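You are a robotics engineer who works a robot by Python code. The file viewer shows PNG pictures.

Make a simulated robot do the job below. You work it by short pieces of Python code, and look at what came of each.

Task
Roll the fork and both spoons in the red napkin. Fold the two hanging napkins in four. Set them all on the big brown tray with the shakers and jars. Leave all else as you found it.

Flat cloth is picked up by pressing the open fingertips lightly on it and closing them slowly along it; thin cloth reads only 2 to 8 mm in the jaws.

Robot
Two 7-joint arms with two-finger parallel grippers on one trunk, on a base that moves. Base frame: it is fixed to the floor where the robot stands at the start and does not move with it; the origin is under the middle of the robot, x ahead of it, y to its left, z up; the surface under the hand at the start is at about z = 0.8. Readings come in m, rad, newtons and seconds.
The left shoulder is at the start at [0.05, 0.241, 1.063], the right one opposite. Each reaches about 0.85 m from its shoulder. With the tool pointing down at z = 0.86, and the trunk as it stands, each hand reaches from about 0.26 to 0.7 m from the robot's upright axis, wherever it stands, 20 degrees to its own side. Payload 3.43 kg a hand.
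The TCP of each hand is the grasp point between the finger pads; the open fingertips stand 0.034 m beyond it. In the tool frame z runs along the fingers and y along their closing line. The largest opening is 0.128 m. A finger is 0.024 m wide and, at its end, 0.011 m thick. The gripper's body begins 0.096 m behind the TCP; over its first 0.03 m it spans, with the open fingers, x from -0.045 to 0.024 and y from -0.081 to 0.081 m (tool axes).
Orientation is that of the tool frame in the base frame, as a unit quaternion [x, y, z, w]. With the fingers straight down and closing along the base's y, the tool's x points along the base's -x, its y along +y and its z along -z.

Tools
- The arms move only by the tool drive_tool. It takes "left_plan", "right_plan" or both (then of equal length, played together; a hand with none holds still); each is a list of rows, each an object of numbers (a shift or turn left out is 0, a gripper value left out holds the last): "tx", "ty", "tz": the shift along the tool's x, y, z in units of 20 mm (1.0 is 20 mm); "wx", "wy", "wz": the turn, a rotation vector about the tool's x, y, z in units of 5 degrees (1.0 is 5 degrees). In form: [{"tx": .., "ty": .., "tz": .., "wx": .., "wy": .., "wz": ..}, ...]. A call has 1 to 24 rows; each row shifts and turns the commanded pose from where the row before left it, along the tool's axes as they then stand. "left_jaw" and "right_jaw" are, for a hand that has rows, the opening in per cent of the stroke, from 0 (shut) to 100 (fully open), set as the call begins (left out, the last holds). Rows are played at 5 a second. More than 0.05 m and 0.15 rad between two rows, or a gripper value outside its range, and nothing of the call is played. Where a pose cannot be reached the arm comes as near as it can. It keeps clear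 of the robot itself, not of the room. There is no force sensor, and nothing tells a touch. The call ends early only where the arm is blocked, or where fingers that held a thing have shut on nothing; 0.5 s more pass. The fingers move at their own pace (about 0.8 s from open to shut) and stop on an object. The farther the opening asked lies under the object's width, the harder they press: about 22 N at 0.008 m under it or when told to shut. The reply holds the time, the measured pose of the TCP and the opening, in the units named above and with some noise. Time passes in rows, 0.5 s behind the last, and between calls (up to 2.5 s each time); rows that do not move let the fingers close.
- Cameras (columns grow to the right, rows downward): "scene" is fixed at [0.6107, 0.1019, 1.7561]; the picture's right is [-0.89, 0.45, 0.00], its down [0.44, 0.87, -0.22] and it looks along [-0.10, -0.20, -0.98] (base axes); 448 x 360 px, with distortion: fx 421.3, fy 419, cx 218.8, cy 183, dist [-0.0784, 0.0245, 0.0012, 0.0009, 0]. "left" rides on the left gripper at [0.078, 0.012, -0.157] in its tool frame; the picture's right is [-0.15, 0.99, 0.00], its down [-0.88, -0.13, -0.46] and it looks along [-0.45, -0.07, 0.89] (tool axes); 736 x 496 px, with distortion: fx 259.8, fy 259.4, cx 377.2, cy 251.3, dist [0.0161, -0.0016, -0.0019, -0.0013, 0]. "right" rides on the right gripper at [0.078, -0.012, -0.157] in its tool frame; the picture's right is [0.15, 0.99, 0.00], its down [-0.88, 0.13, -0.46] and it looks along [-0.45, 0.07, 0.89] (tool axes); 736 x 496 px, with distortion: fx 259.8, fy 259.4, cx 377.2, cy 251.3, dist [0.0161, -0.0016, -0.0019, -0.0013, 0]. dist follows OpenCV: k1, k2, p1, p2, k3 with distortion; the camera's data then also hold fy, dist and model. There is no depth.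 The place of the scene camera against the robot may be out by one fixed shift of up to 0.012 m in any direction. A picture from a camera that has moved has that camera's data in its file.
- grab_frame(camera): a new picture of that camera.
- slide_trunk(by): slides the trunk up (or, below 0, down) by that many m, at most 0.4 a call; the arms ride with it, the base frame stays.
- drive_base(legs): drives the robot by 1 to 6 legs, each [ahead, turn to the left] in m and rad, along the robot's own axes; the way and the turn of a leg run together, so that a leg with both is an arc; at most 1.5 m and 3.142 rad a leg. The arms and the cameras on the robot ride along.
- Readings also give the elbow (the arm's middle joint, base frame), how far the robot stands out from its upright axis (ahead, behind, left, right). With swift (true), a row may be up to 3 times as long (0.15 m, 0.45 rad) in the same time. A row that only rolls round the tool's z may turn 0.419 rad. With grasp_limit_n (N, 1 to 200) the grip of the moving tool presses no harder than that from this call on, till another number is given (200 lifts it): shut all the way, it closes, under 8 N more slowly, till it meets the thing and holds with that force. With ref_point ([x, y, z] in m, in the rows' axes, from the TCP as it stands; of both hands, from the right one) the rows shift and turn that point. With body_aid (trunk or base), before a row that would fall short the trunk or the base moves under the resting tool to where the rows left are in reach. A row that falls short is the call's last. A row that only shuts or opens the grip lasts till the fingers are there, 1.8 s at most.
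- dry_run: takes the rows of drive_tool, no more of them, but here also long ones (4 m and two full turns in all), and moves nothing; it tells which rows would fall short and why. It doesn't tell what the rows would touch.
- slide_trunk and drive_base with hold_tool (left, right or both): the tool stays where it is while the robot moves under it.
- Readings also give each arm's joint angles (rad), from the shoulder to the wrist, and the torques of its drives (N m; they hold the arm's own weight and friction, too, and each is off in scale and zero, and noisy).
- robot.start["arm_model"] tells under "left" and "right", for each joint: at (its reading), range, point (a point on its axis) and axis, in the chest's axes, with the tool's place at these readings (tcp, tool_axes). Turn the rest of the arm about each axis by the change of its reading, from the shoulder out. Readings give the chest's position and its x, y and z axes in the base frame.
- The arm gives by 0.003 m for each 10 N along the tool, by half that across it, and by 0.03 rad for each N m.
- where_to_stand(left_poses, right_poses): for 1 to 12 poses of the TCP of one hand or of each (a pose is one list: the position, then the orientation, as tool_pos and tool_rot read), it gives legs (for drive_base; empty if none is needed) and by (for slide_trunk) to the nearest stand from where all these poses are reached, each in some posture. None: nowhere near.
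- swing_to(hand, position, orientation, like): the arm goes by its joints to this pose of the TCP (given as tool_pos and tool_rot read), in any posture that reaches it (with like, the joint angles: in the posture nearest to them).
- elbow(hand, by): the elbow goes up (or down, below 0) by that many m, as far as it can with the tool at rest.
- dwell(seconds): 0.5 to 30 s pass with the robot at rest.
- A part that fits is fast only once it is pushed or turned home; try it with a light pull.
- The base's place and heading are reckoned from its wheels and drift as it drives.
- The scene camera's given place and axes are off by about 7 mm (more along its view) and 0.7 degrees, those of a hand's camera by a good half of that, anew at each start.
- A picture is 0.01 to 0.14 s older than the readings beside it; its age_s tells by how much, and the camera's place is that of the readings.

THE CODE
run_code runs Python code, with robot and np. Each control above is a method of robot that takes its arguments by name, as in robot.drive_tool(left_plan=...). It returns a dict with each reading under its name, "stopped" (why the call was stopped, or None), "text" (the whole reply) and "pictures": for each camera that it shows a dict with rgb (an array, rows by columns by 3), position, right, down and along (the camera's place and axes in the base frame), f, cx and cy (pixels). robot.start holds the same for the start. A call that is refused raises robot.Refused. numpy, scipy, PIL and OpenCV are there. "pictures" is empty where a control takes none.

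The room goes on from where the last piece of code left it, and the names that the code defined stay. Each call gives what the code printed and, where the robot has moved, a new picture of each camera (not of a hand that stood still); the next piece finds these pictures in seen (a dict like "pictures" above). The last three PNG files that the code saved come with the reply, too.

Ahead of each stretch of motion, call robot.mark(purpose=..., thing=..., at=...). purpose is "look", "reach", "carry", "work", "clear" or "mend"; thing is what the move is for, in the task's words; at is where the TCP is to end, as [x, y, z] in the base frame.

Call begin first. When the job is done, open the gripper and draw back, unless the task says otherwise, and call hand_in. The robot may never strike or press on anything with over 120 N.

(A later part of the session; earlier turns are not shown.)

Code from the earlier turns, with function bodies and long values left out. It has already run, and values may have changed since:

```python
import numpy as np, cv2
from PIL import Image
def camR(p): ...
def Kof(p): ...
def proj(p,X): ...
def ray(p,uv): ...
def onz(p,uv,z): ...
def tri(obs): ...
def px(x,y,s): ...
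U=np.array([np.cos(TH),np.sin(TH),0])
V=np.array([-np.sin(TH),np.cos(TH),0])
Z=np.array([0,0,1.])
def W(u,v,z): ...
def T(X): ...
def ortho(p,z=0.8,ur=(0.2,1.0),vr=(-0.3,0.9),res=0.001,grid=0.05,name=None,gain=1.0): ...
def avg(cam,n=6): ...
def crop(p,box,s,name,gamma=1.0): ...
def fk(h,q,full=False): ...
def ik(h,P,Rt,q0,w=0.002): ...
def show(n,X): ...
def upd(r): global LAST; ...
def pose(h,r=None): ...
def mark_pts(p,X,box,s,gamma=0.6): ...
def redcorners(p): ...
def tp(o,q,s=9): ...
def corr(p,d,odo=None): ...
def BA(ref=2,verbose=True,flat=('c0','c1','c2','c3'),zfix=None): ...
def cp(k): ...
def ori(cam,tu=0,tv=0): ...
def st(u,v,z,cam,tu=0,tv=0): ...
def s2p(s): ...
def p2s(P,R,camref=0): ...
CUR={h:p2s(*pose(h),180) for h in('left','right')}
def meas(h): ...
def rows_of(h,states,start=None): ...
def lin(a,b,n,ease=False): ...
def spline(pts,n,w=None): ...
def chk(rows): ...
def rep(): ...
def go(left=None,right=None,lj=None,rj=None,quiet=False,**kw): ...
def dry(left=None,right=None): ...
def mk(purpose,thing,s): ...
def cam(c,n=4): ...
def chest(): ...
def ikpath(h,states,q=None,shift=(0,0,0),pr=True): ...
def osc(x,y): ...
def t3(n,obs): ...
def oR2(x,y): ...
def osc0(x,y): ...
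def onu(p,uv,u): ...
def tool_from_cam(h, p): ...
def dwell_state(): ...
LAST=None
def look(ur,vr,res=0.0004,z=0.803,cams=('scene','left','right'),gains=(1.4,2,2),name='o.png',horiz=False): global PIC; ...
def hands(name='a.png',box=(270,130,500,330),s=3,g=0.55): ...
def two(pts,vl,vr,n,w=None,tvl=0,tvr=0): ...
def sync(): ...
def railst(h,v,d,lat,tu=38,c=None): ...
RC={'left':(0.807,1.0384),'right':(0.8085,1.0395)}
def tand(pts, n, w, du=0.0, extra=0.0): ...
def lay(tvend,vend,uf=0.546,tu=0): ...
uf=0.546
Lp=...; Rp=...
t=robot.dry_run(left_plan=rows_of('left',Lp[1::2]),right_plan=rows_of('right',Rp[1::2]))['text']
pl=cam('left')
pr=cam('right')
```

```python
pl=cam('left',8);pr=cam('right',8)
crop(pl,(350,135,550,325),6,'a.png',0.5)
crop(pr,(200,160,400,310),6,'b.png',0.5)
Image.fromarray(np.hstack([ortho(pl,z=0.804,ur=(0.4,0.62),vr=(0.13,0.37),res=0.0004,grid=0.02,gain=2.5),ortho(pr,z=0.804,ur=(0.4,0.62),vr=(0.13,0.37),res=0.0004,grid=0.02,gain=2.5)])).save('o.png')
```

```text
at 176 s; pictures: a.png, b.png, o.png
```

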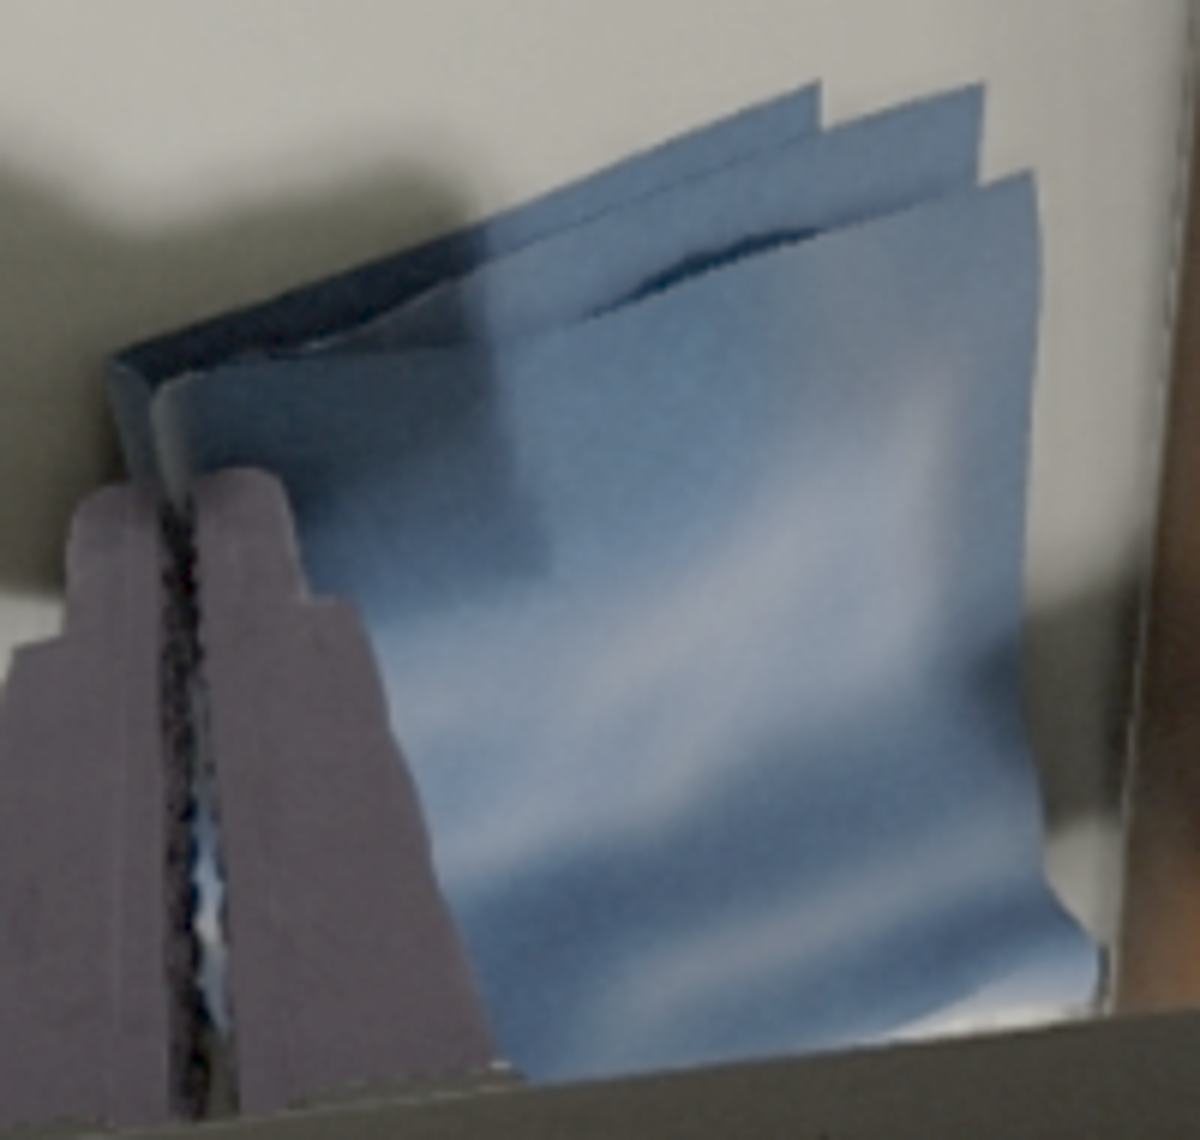

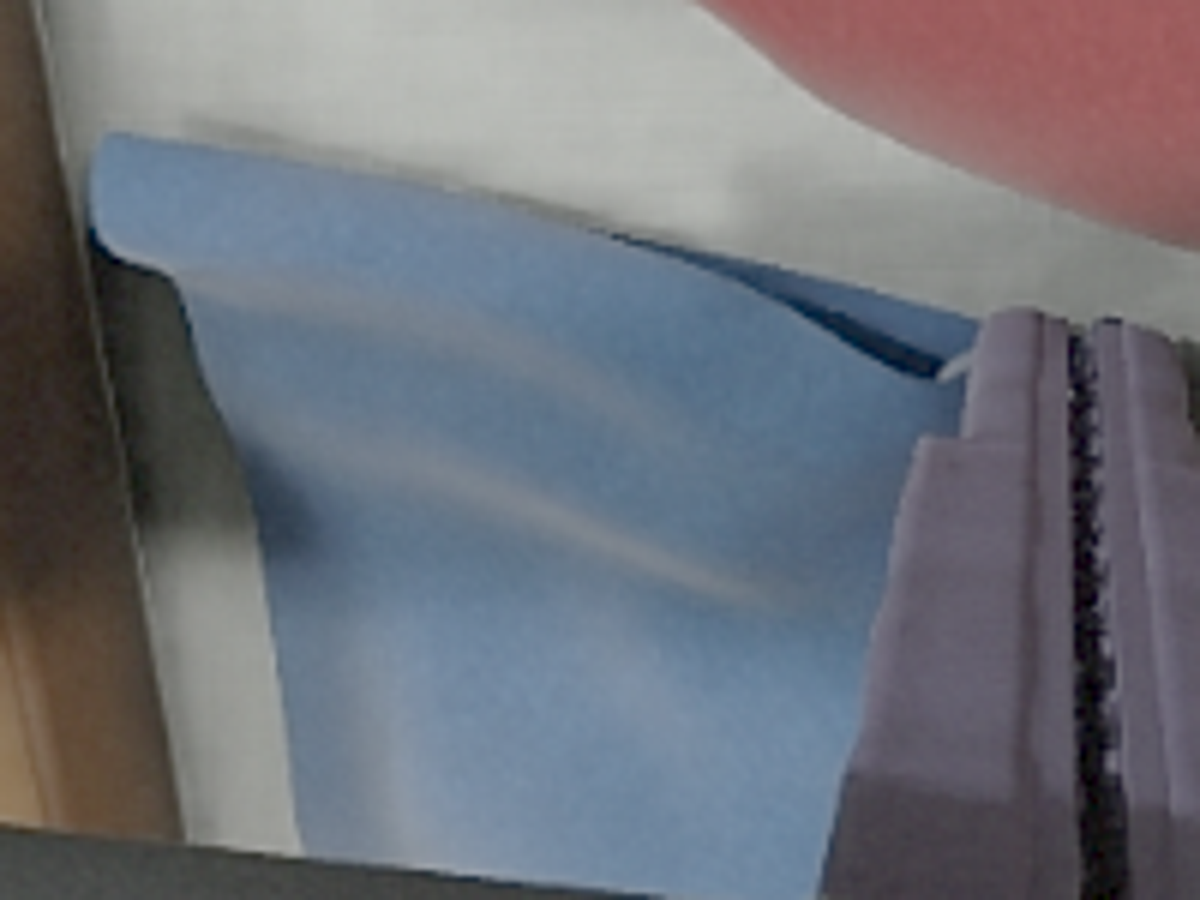

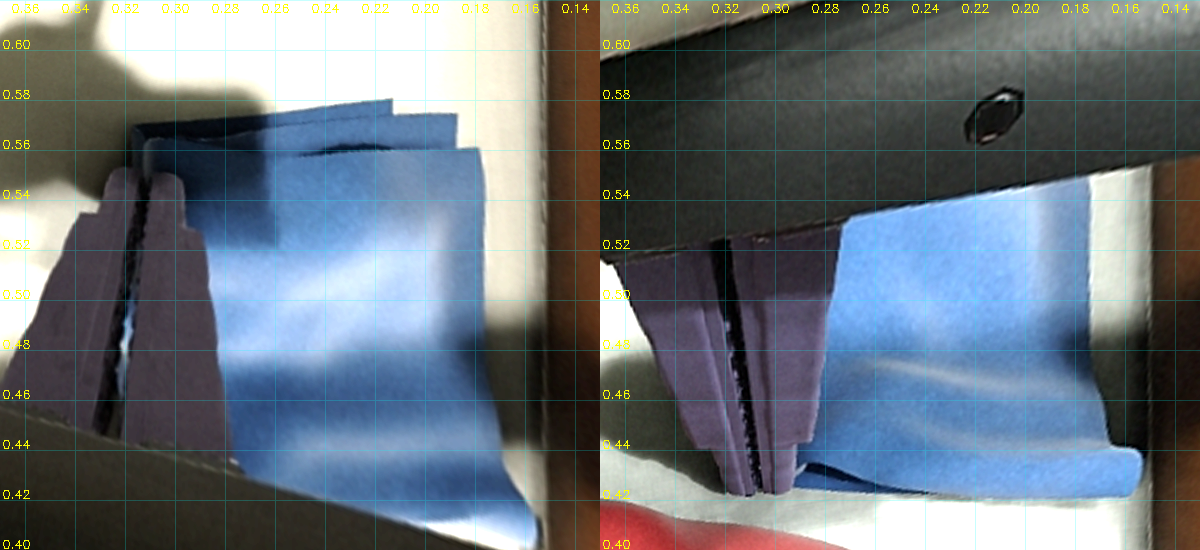

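```python
Lp,Rp=tand([(0.546,0.322,0.828,-12),(0.546,0.345,0.83,-10)],5,[1,1.3])
dry(Lp,Rp)
Lp2,Rp2=tand([(0.546,0.322,0.828,-12),(0.546,0.345,0.83,-10),(0.546,0.366,0.811,-10)],9,[1,1.3,1.5])
dry(Lp2,Rp2)
print(LAST['text'])
```

```text
every row is in reach
right hand would fall short: row 8 (row 8: the arm would meet the robot's body; short by 0.008 m and 0.0 rad; no clear posture reaches the last pose from here; it does with the tool turned by [0.244, 0.105, -0.035] rad about the base axes; with body_aid the robot looks for a place from which the rows are in reach)
time_s: 175.5
left_tool_pos: [0.6198, 0.1292, 0.8477]
left_tool_rot: [0.974, -0.185, -0.017, 0.131]
left_width: 0.0029
left_joint angles: [1.974, 0.586, -2.044, 1.834, -1.161, 1.028, 0.991]
left_joint torques: [6.73, -1.37, 6.0, -2.79, -0.07, -0.11, -0.02]
left_elbow: [0.578, 0.47, 1.161]
right_tool_pos: [0.5107, 0.1609, 0.8449]
right_tool_rot: [0.183, 0.975, -0.127, -0.018]
right_width: 0.0018
right_joint angles: [1.859, -0.237, -1.794, 1.496, -1.229, 1.566, -1.414]
right_joint torques: [9.53, 2.32, 4.68, -1.94, 0.1, 0.29, 0.0]
right_elbow: [0.451, -0.064, 1.144]
left joints allow a turn about the tool's z of: [2.443, -2.269]
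right joints allow a turn about the tool's z of: [1.222, -1.571]
trunk travel left (down, up): [-0.235, 0.166]
robot x, y, heading: [0.1726, 0.1787, -0.299]
stands out: [0.54, 0.28, 0.47, 0.3]
chest position: [0.1738, 0.178, 1.064]
chest axes: [[0.9557, -0.2945, 0.0005], [0.2945, 0.9557, 0.0], [-0.0005, 0.0001, 1.0]]
at 176 s; pictures: scene
```

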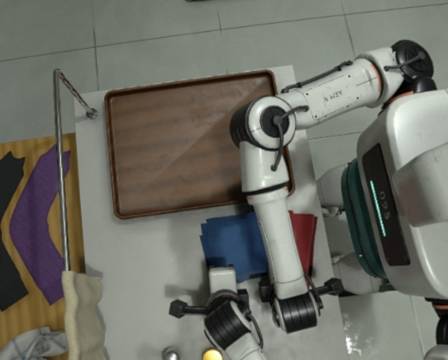

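```python
Lp,Rp=tand([(0.546,0.320,0.825,-12),(0.546,0.338,0.827,-9)],5,[1,1.3])
mk('work','blue napkin',Lp[-1])
go(Lp,Rp)
pl=cam('left',8);pr=cam('right',8)
crop(pl,(350,135,550,325),5,'a.png',0.5)
crop(pr,(200,160,420,310),5,'b.png',0.5)
look((0.4,0.62),(0.13,0.39),res=0.0005,z=0.804,gains=(1.6,2.5,2.5),horiz=True)
```

```text
left at [0.5458 0.3372 0.8268] [357.7   0.3  -9.1] err mm [-0.2 -0.8 -0.2] [ 0.2  0.3 -0.1] w 0.0029 q [2.033, 0.571, -2.059, 1.827, -1.161, 1.129, 1.014]
right at [0.4318 0.3329 0.827 ] [177.3   0.1  -9.1] err mm [-0.2 -0.1  0. ] [-0.2  0.1 -0.1] w 0.0018 q [1.871, -0.223, -1.74, 1.497, -1.239, 1.524, -1.407]
at 177 s; pictures: scene, right, left, a.png, b.png, o.png
```

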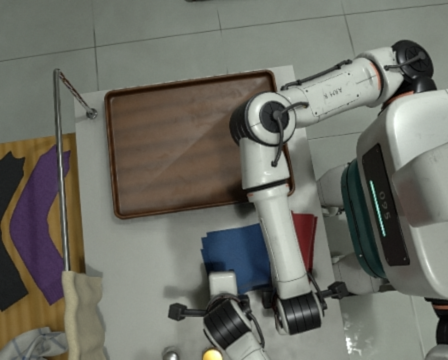

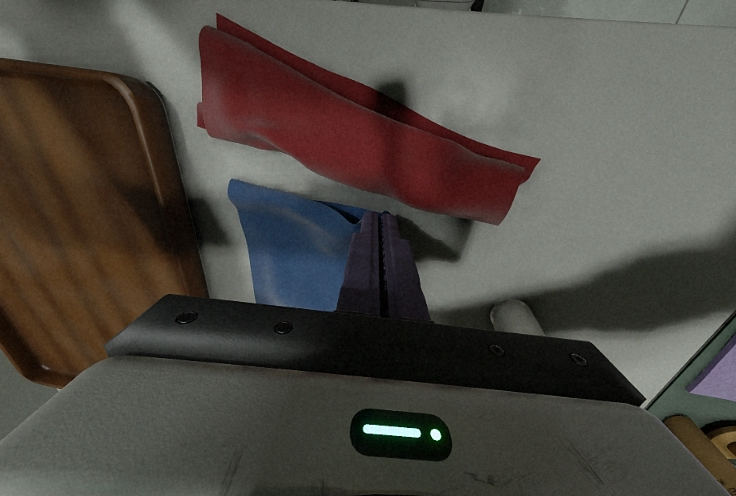

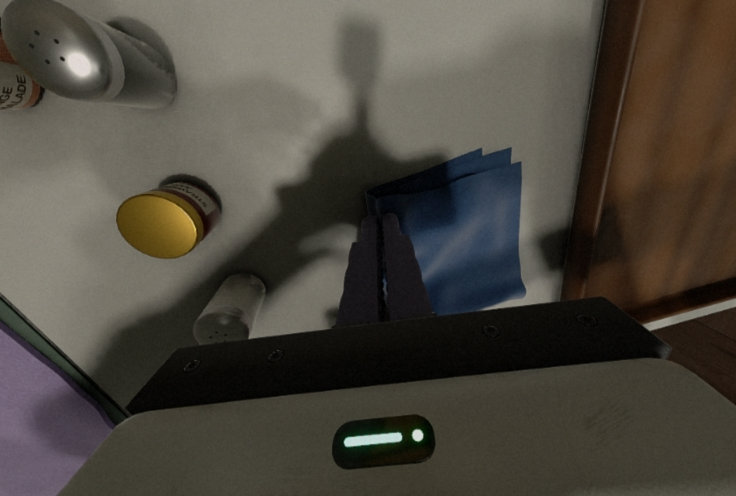

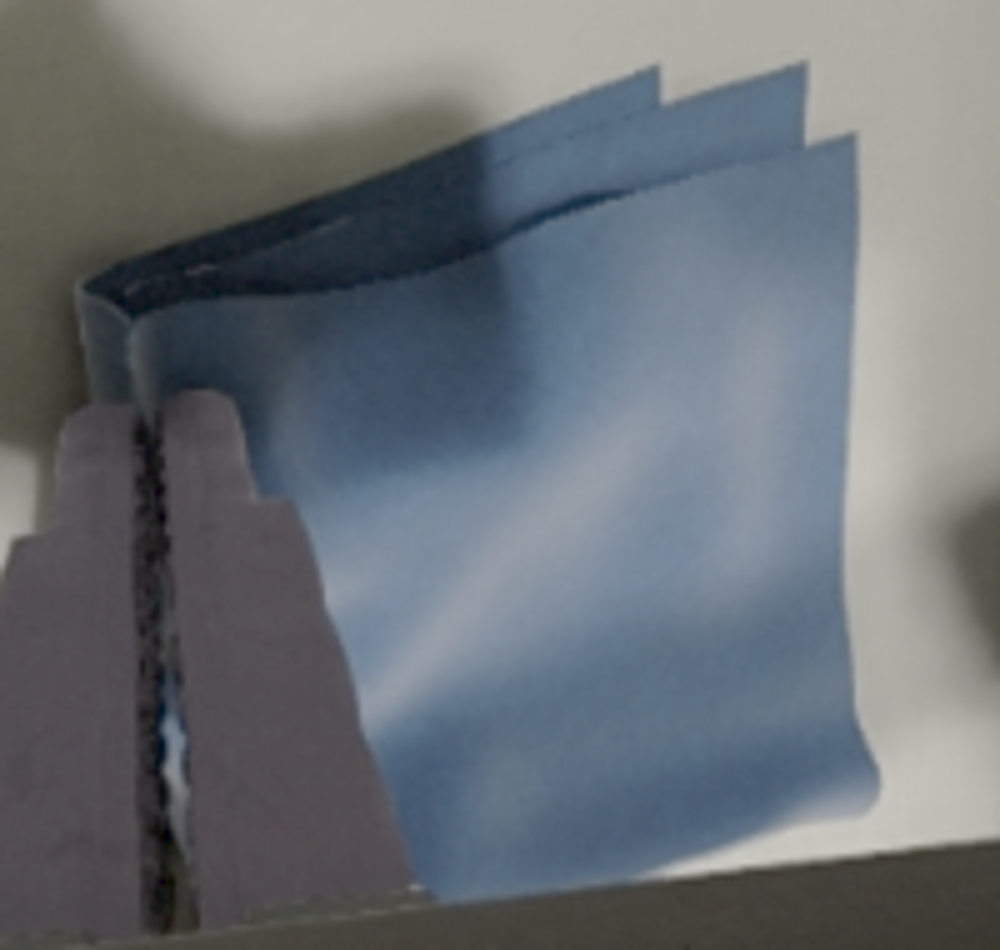

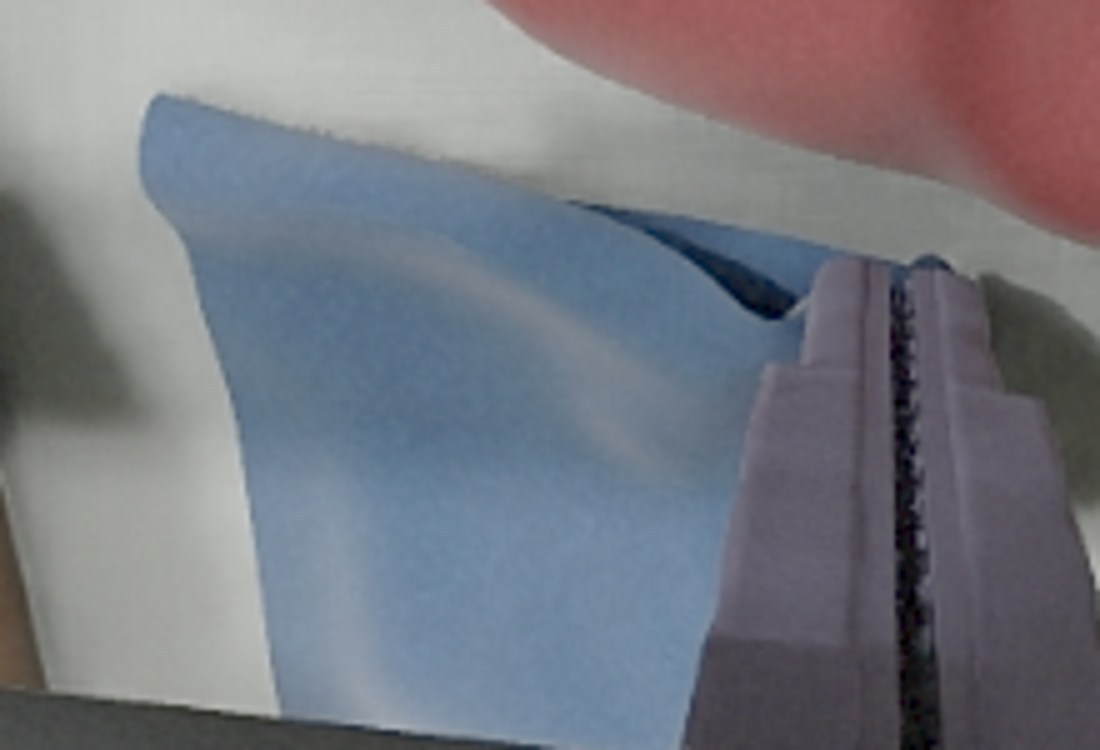

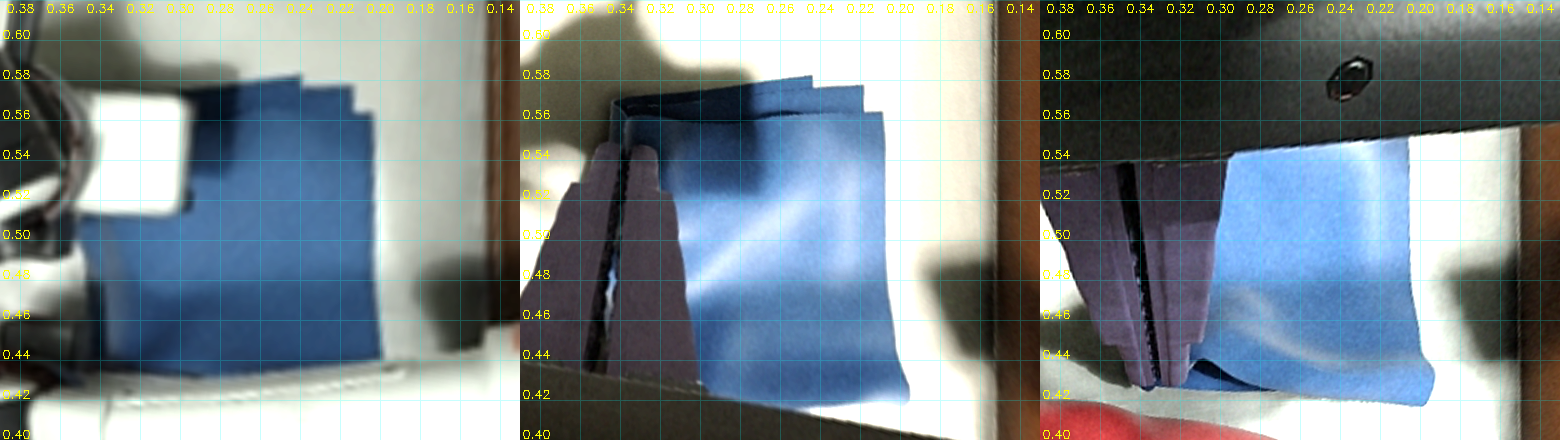

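```python
print(RC)
RC={'left':(0.805,1.0405),'right':(0.805,1.0405)}
L0,R0=CUR['left'],CUR['right']
for tu in (38,44):
    print('tu',tu)
    gl=railst('left',0.53,0.01,0,tu);gr=railst('right',0.295,0.01,0,tu)
    ml=st(0.62,0.47,1.02,300,25,-3);mr=st(0.58,0.25,1.02,120,25,0)
    Lp=spline([L0,L0+[0,0.012,0.05,0,0,3],ml,railst('left',0.53,-0.06,0,tu),gl],22,[1,3,3,1.2])
    Rp=spline([R0,R0+[0,0.008,0.05,0,0,3],mr,railst('right',0.295,-0.06,0,tu),gr],22,[1,3,3,1.2])
    dry(Lp,Rp)
    q=ikpath('left',Lp,pr=False);print(np.round(q,2))
    q=ikpath('right',Rp,pr=False);print(np.round(q,2))
ps=cam('scene',10)
crop(ps,(40,250,130,360),9,'s.png',0.8)
```

```text
{'left': (0.807, 1.0384), 'right': (0.8085, 1.0395)}
tu 38
every row is in reach
[ 2.09  0.67 -1.87  1.17 -1.47  1.14 -1.1 ]
[ 2.   -0.22 -1.81  0.59 -1.53  1.27 -0.72]
tu 44
every row is in reach
[ 2.1   0.74 -1.9   1.32 -1.58  1.03 -0.99]
[ 2.03 -0.13 -1.85  0.84 -1.64  1.18 -0.53]
at 177 s; pictures: scene, s.png
```

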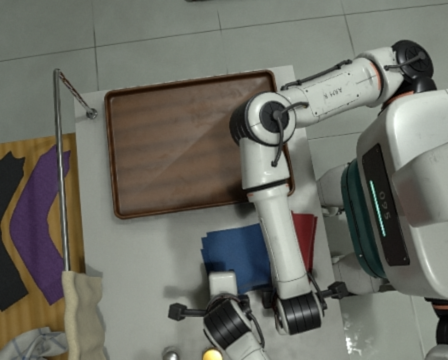

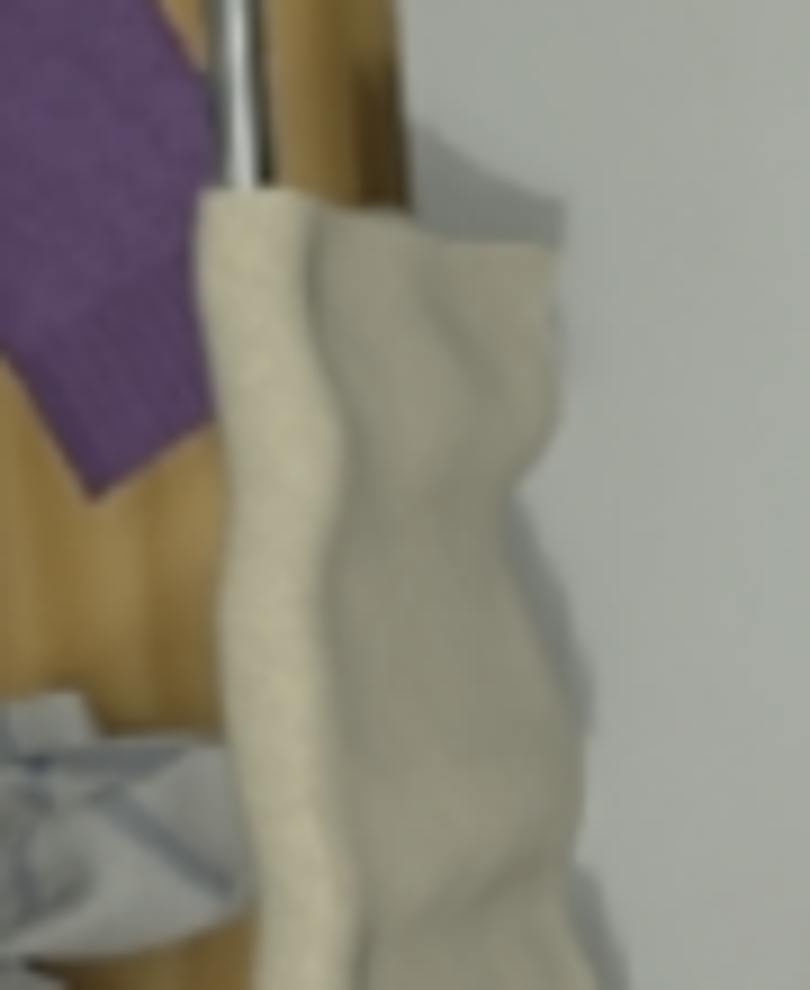

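```python
L0,R0=CUR['left'].copy(),CUR['right'].copy()
Lp=lin(L0,L0+[0,0.008,-0.004,0,0,0],3);Rp=lin(R0,R0+[0,0.008,-0.004,0,0,0],3)
mk('clear','blue napkin',L0+[0,0.01,0.05,0,0,3])
go(Lp,Rp,lj=26,rj=26,quiet=True)
L1,R1=CUR['left'].copy(),CUR['right'].copy()
Lp=lin(L1,L1+[0,0.002,0.05,0,0,3],3);Rp=lin(R1,R1+[0,0.0,0.05,0,0,3],3)
go(Lp,Rp)
pl=cam('left',4);pr=cam('right',4)
crop(pl,(330,120,550,320),4,'a.png',0.5)
crop(pr,(220,140,440,310),4,'b.png',0.5)
```

```text
left at [0.546  0.3467 0.8736] [357.6   0.1  -5.9] err mm [ 0.  -1.3  0.6] [0.1 0.1 0.1] w 0.0259 q [2.129, 0.553, -2.033, 1.792, -1.082, 1.253, 0.995]
right at [0.4323 0.3405 0.873 ] [177.4   0.2  -6.3] err mm [ 0.3 -0.5  0. ] [-0.1  0.2 -0.3] w 0.0258 q [1.932, -0.192, -1.651, 1.492, -1.196, 1.566, -1.421]
at 179 s; pictures: scene, right, left, a.png, b.png
```

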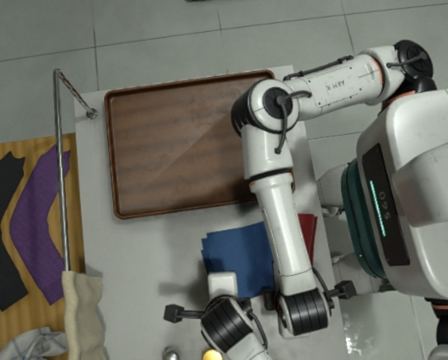

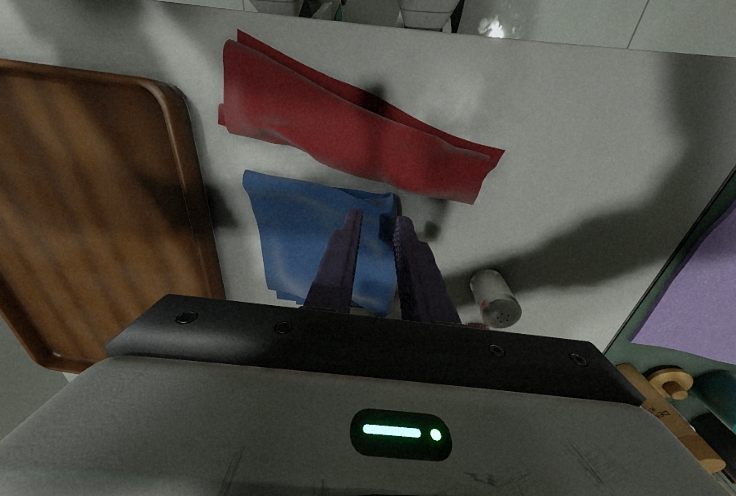

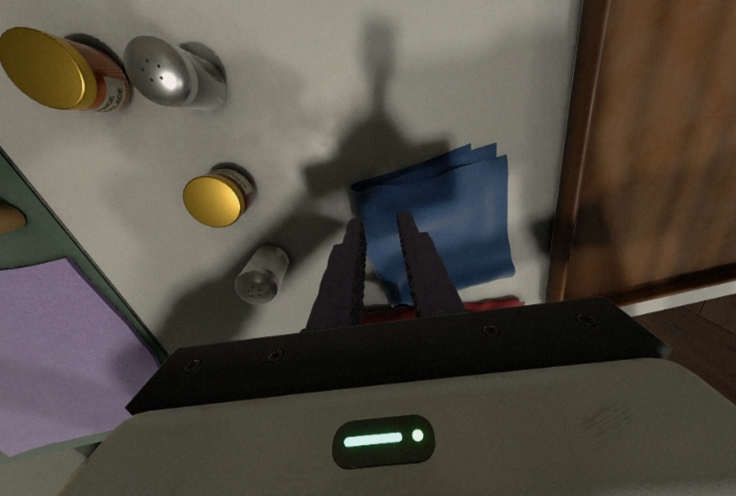

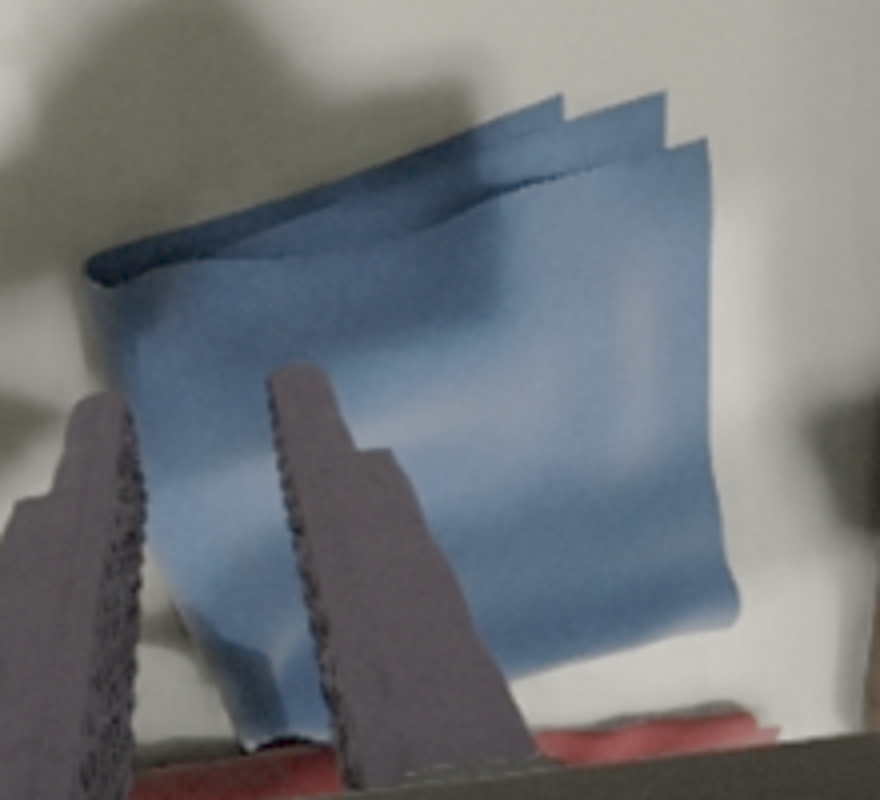

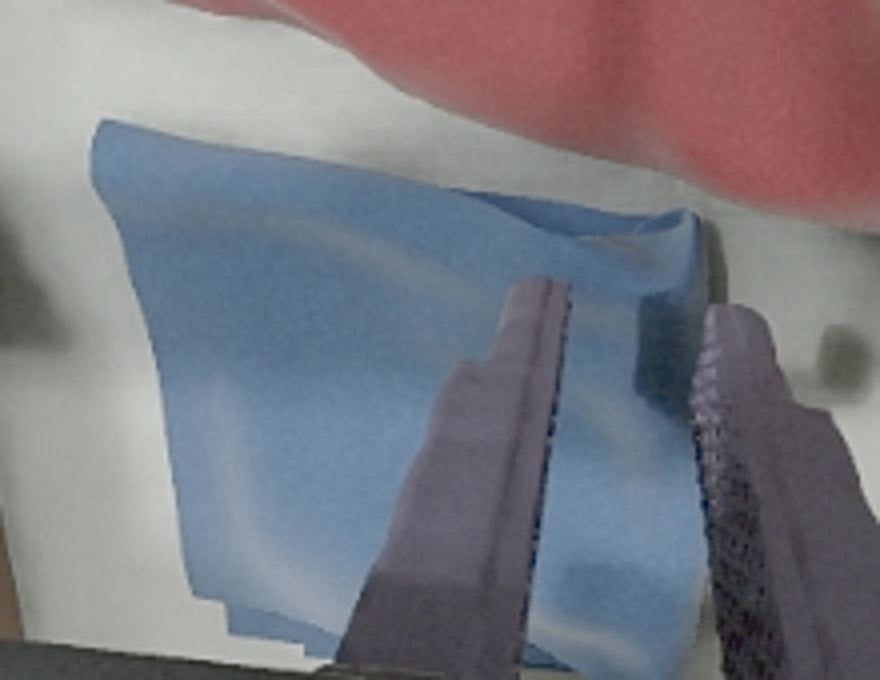

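```python
L0,R0=CUR['left'].copy(),CUR['right'].copy()
ml=st(0.62,0.47,1.03,290,30,-3);mr=st(0.58,0.235,1.03,145,28,0)
Lp=spline([L0,st(0.56,0.38,0.95,340,8,-5),ml],10,[1,1.5]);Rp=spline([R0,st(0.47,0.30,0.95,170,8,-4),mr],10,[1,1.5])
dry(Lp,Rp)
mk('reach','beige napkin',railst('left',0.53,0.01,0,38))
go(Lp,Rp,lj=40,rj=40)
pl=cam('left',6);pr=cam('right',6)
for p,n in((pl,'a.png'),(pr,'b.png')): crop(p,(0,0,736,496),2,n,0.6)
```

```text
every row is in reach
Traceback (most recent call last):
  File "code81", line 6, in <module>
    go(Lp,Rp,lj=40,rj=40)
    ~~^^^^^^^^^^^^^^^^^^^
  File "code11", line 44, in go
    if x is not None: S[h]=list(x)+[x[-1]]*(n-len(x));chk(rows_of(h,S[h]))
                                                      ~~~^^^^^^^^^^^^^^^^^
  File "code11", line 36, in chk
    assert a<=0.05 and b<=0.15,(a,b)
           ^^^^^^^^^^^^^^^^^^^
AssertionError: (np.float64(0.020972468006162006), np.float64(0.1564592611720213))
at 179 s; pictures: scene
```

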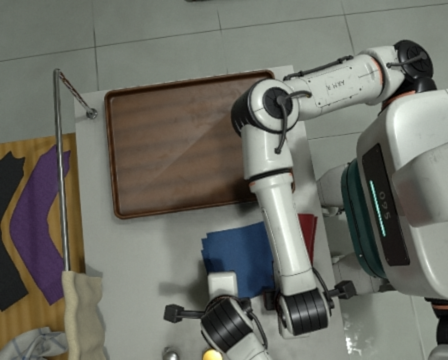

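```python
Lp=spline([L0,st(0.56,0.38,0.95,335,10,-5),ml],11,[1,1.7]);Rp=spline([R0,st(0.47,0.30,0.95,168,9,-4),mr],11,[1,1.7])
go(Lp,Rp,lj=40,rj=40)
pl=cam('left',6);pr=cam('right',6)
for p,n in((pl,'a.png'),(pr,'b.png')): crop(p,(0,0,736,496),2,n,0.6)
```

```text
left at [0.6199 0.4695 1.0311] [289.9  30.2  -2.9] err mm [-0.1 -0.5  1.1] [-0.1  0.2  0.1] w 0.0398 q [2.344, 0.923, -1.859, 1.89, -1.419, 1.389, -0.318]
right at [0.5806 0.2351 1.0306] [145.1  28.2   0.3] err mm [0.6 0.1 0.6] [0.1 0.2 0.3] w 0.0398 q [2.234, 0.241, -1.632, 1.698, -1.41, 1.538, -1.059]
at 182 s; pictures: scene, right, left, a.png, b.png
```

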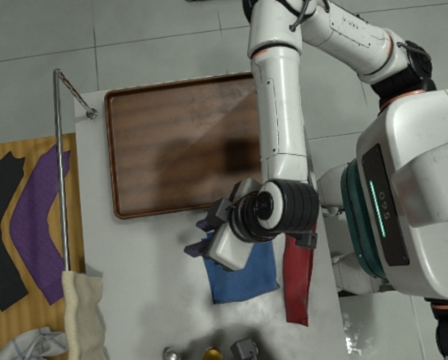

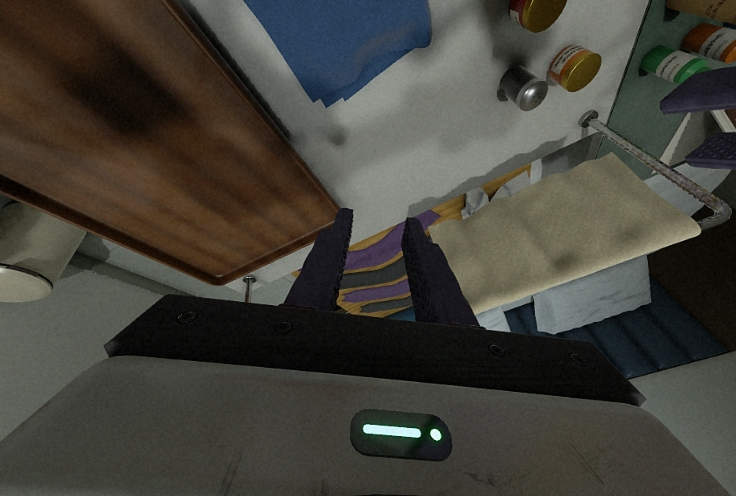

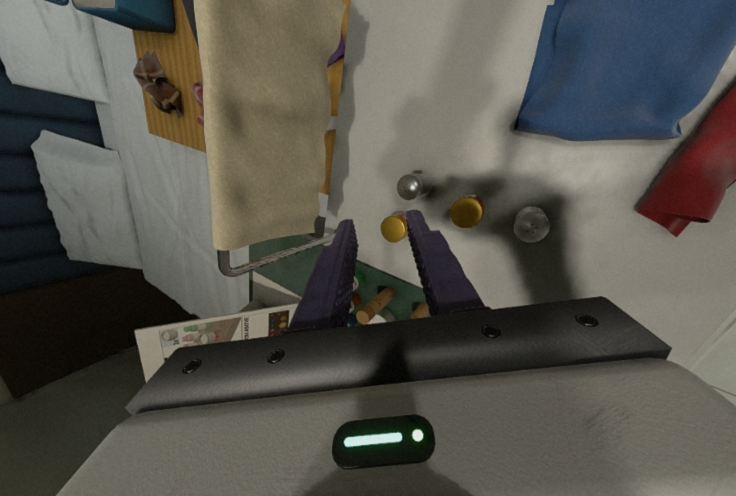

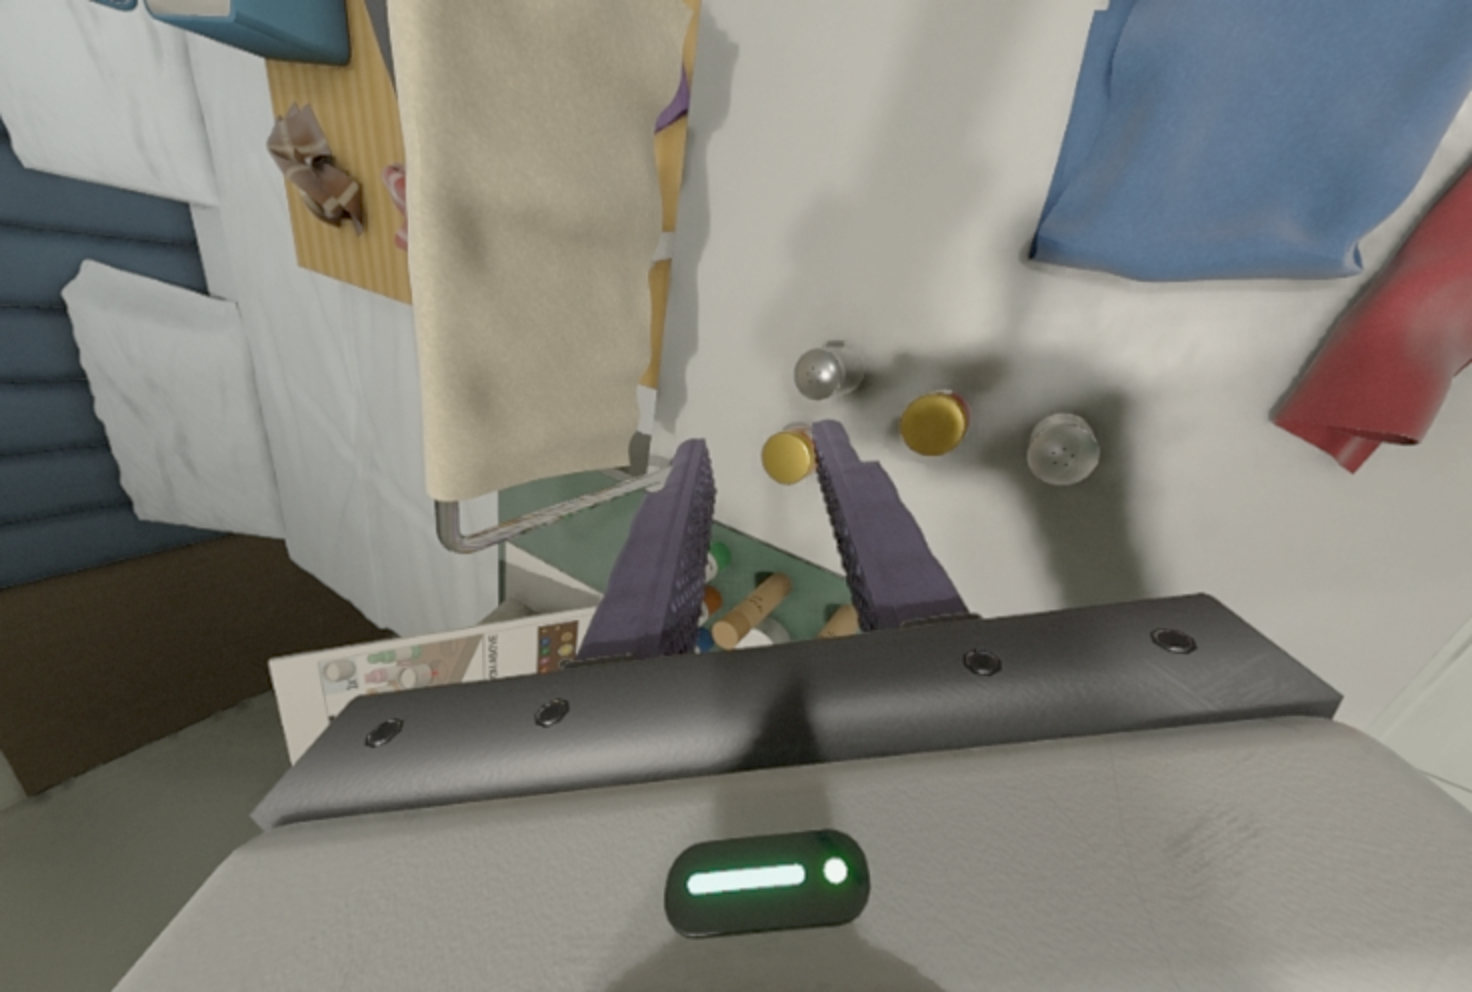

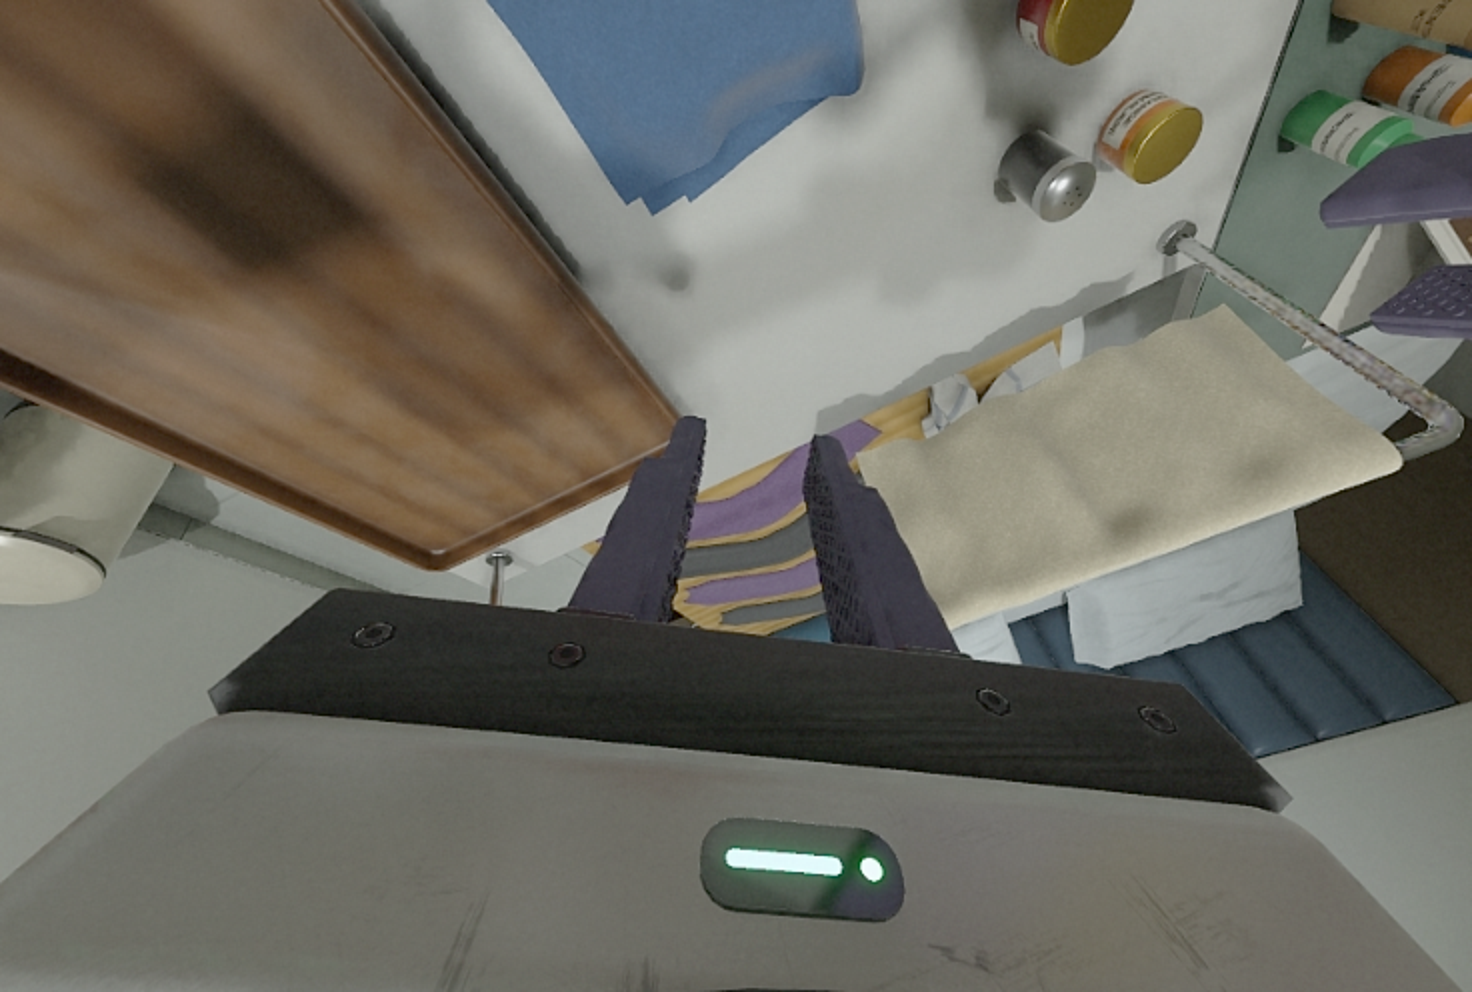

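```python
ps=cam('scene',6)
crop(pl,(190,170,350,290),7,'a.png',0.6)
crop(pr,(570,130,736,260),7,'b.png',0.6)
crop(pr,(390,190,530,330),7,'c.png',0.6)
```

```text
at 182 s; pictures: a.png, b.png, c.png
```

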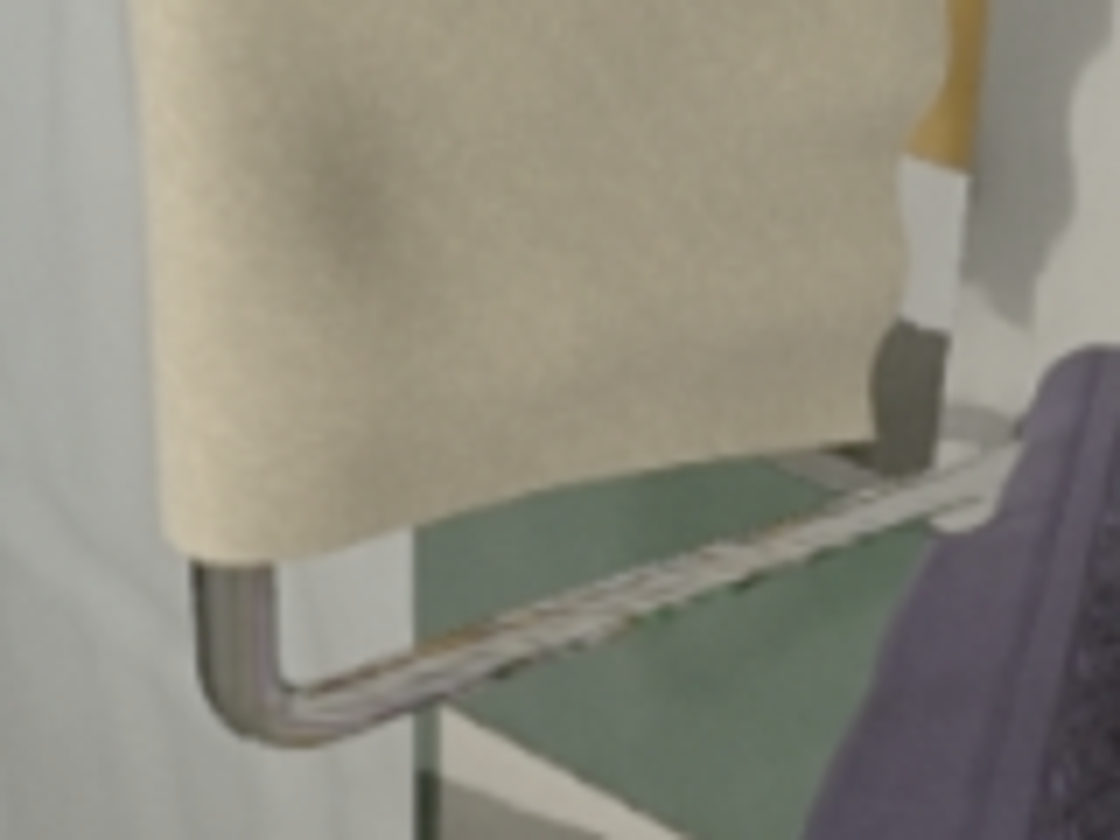

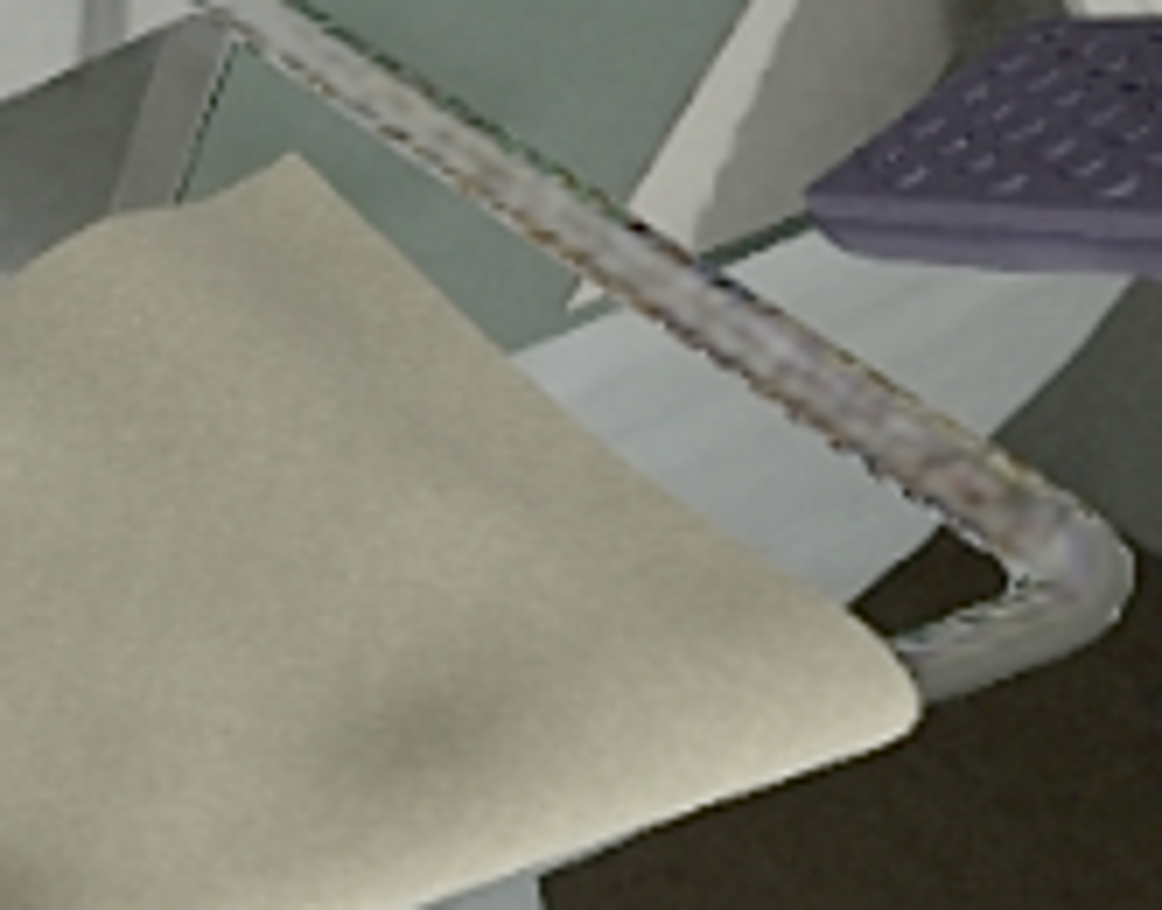

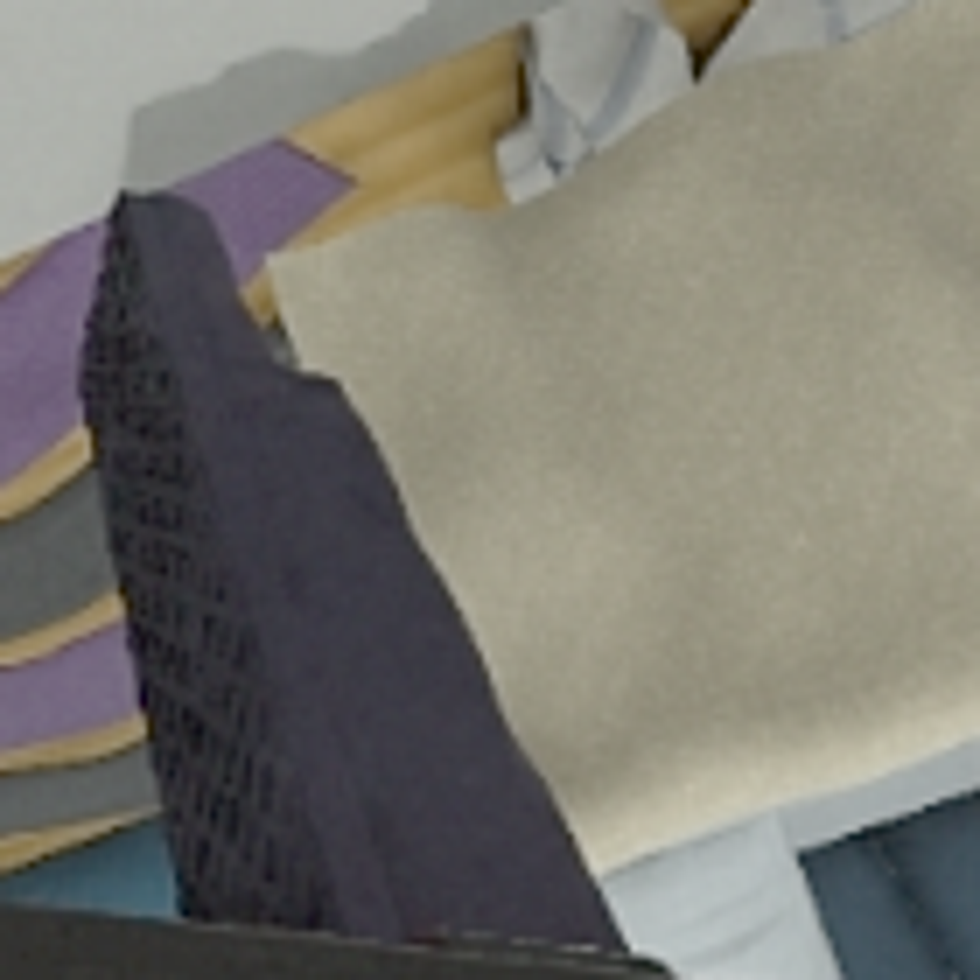

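```python
t3('front-left',[(pl,tp((190,170),(876,440),7)),(pr,tp((570,130),(293,150),7))])
t3('front-right',[(ps,tp((40,250),(560,243),9)),(pr,tp((390,190),(268,255),7))])
t3('rail at cloth left end',[(pl,tp((190,170),(235,565),7)),(pr,tp((570,130),(912,672),7))])
t3('rail corner',[(pl,tp((190,170),(250,705),7)),(pr,tp((570,130),(1075,575),7))])
show('rail centre L',onu(pl,tp((190,170),(235,600),7),0.805))
show('rail centre R',onu(pr,tp((570,130),(950,660),7),0.805))
show('right end scene',onz(ps,tp((40,250),(248,188),9),1.046))
def vortho(p,u,vr=(0.2,0.64),zr=(0.82,1.08),res=0.0005,gain=2):
    zs=np.arange(zr[1],zr[0],-res);vs=np.arange(vr[1],vr[0],-res);zz,vv=np.meshgrid(zs,vs,indexing='ij')
    X=u*U+vv[...,None]*V+zz[...,None]*Z;uv=proj(p,X).astype(np.float32)
    im=np.clip(cv2.remap(p['rgb'],uv[...,0],uv[...,1],cv2.INTER_CUBIC)*float(gain),0,255).astype(np.uint8);ov=im.copy()
    for g in np.arange(np.ceil(zr[0]/.02),zr[1]/.02+1e-6)*.02:
        y=int(round((zr[1]-g)/res));cv2.line(ov,(0,y),(im.shape[1],y),(0,255,255),1);cv2.putText(im,'%.2f'%g,(2,y-2),0,0.4,(255,255,0),1);cv2.putText(ov,'%.2f'%g,(2,y-2),0,0.4,(255,255,0),1)
    for g in np.arange(np.ceil(vr[0]/.02),vr[1]/.02+1e-6)*.02:
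        x=int(round((vr[1]-g)/res));cv2.line(ov,(x,0),(x,im.shape[0]),(0,255,255),1);cv2.putText(im,'%.2f'%g,(x-14,12),0,0.4,(255,255,0),1);cv2.putText(ov,'%.2f'%g,(x-14,12),0,0.4,(255,255,0),1)
    return cv2.addWeighted(im,0.78,ov,0.22,0)
Image.fromarray(np.vstack([vortho(pl,0.796,gain=1.5),vortho(pr,0.796,gain=1.7)])).save('o.png')
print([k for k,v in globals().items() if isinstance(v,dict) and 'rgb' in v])
```

```text
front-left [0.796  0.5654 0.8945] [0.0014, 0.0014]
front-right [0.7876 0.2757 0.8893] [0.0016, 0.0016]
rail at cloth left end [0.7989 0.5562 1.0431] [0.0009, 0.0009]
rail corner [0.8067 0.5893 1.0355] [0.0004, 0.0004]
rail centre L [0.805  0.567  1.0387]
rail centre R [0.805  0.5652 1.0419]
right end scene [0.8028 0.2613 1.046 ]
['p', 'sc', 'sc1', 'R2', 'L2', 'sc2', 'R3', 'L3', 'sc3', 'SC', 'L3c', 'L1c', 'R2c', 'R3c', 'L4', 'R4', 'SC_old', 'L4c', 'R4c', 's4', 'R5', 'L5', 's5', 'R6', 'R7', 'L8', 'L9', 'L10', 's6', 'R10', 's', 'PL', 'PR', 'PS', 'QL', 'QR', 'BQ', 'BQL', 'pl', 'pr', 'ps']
at 182 s; pictures: o.png
```

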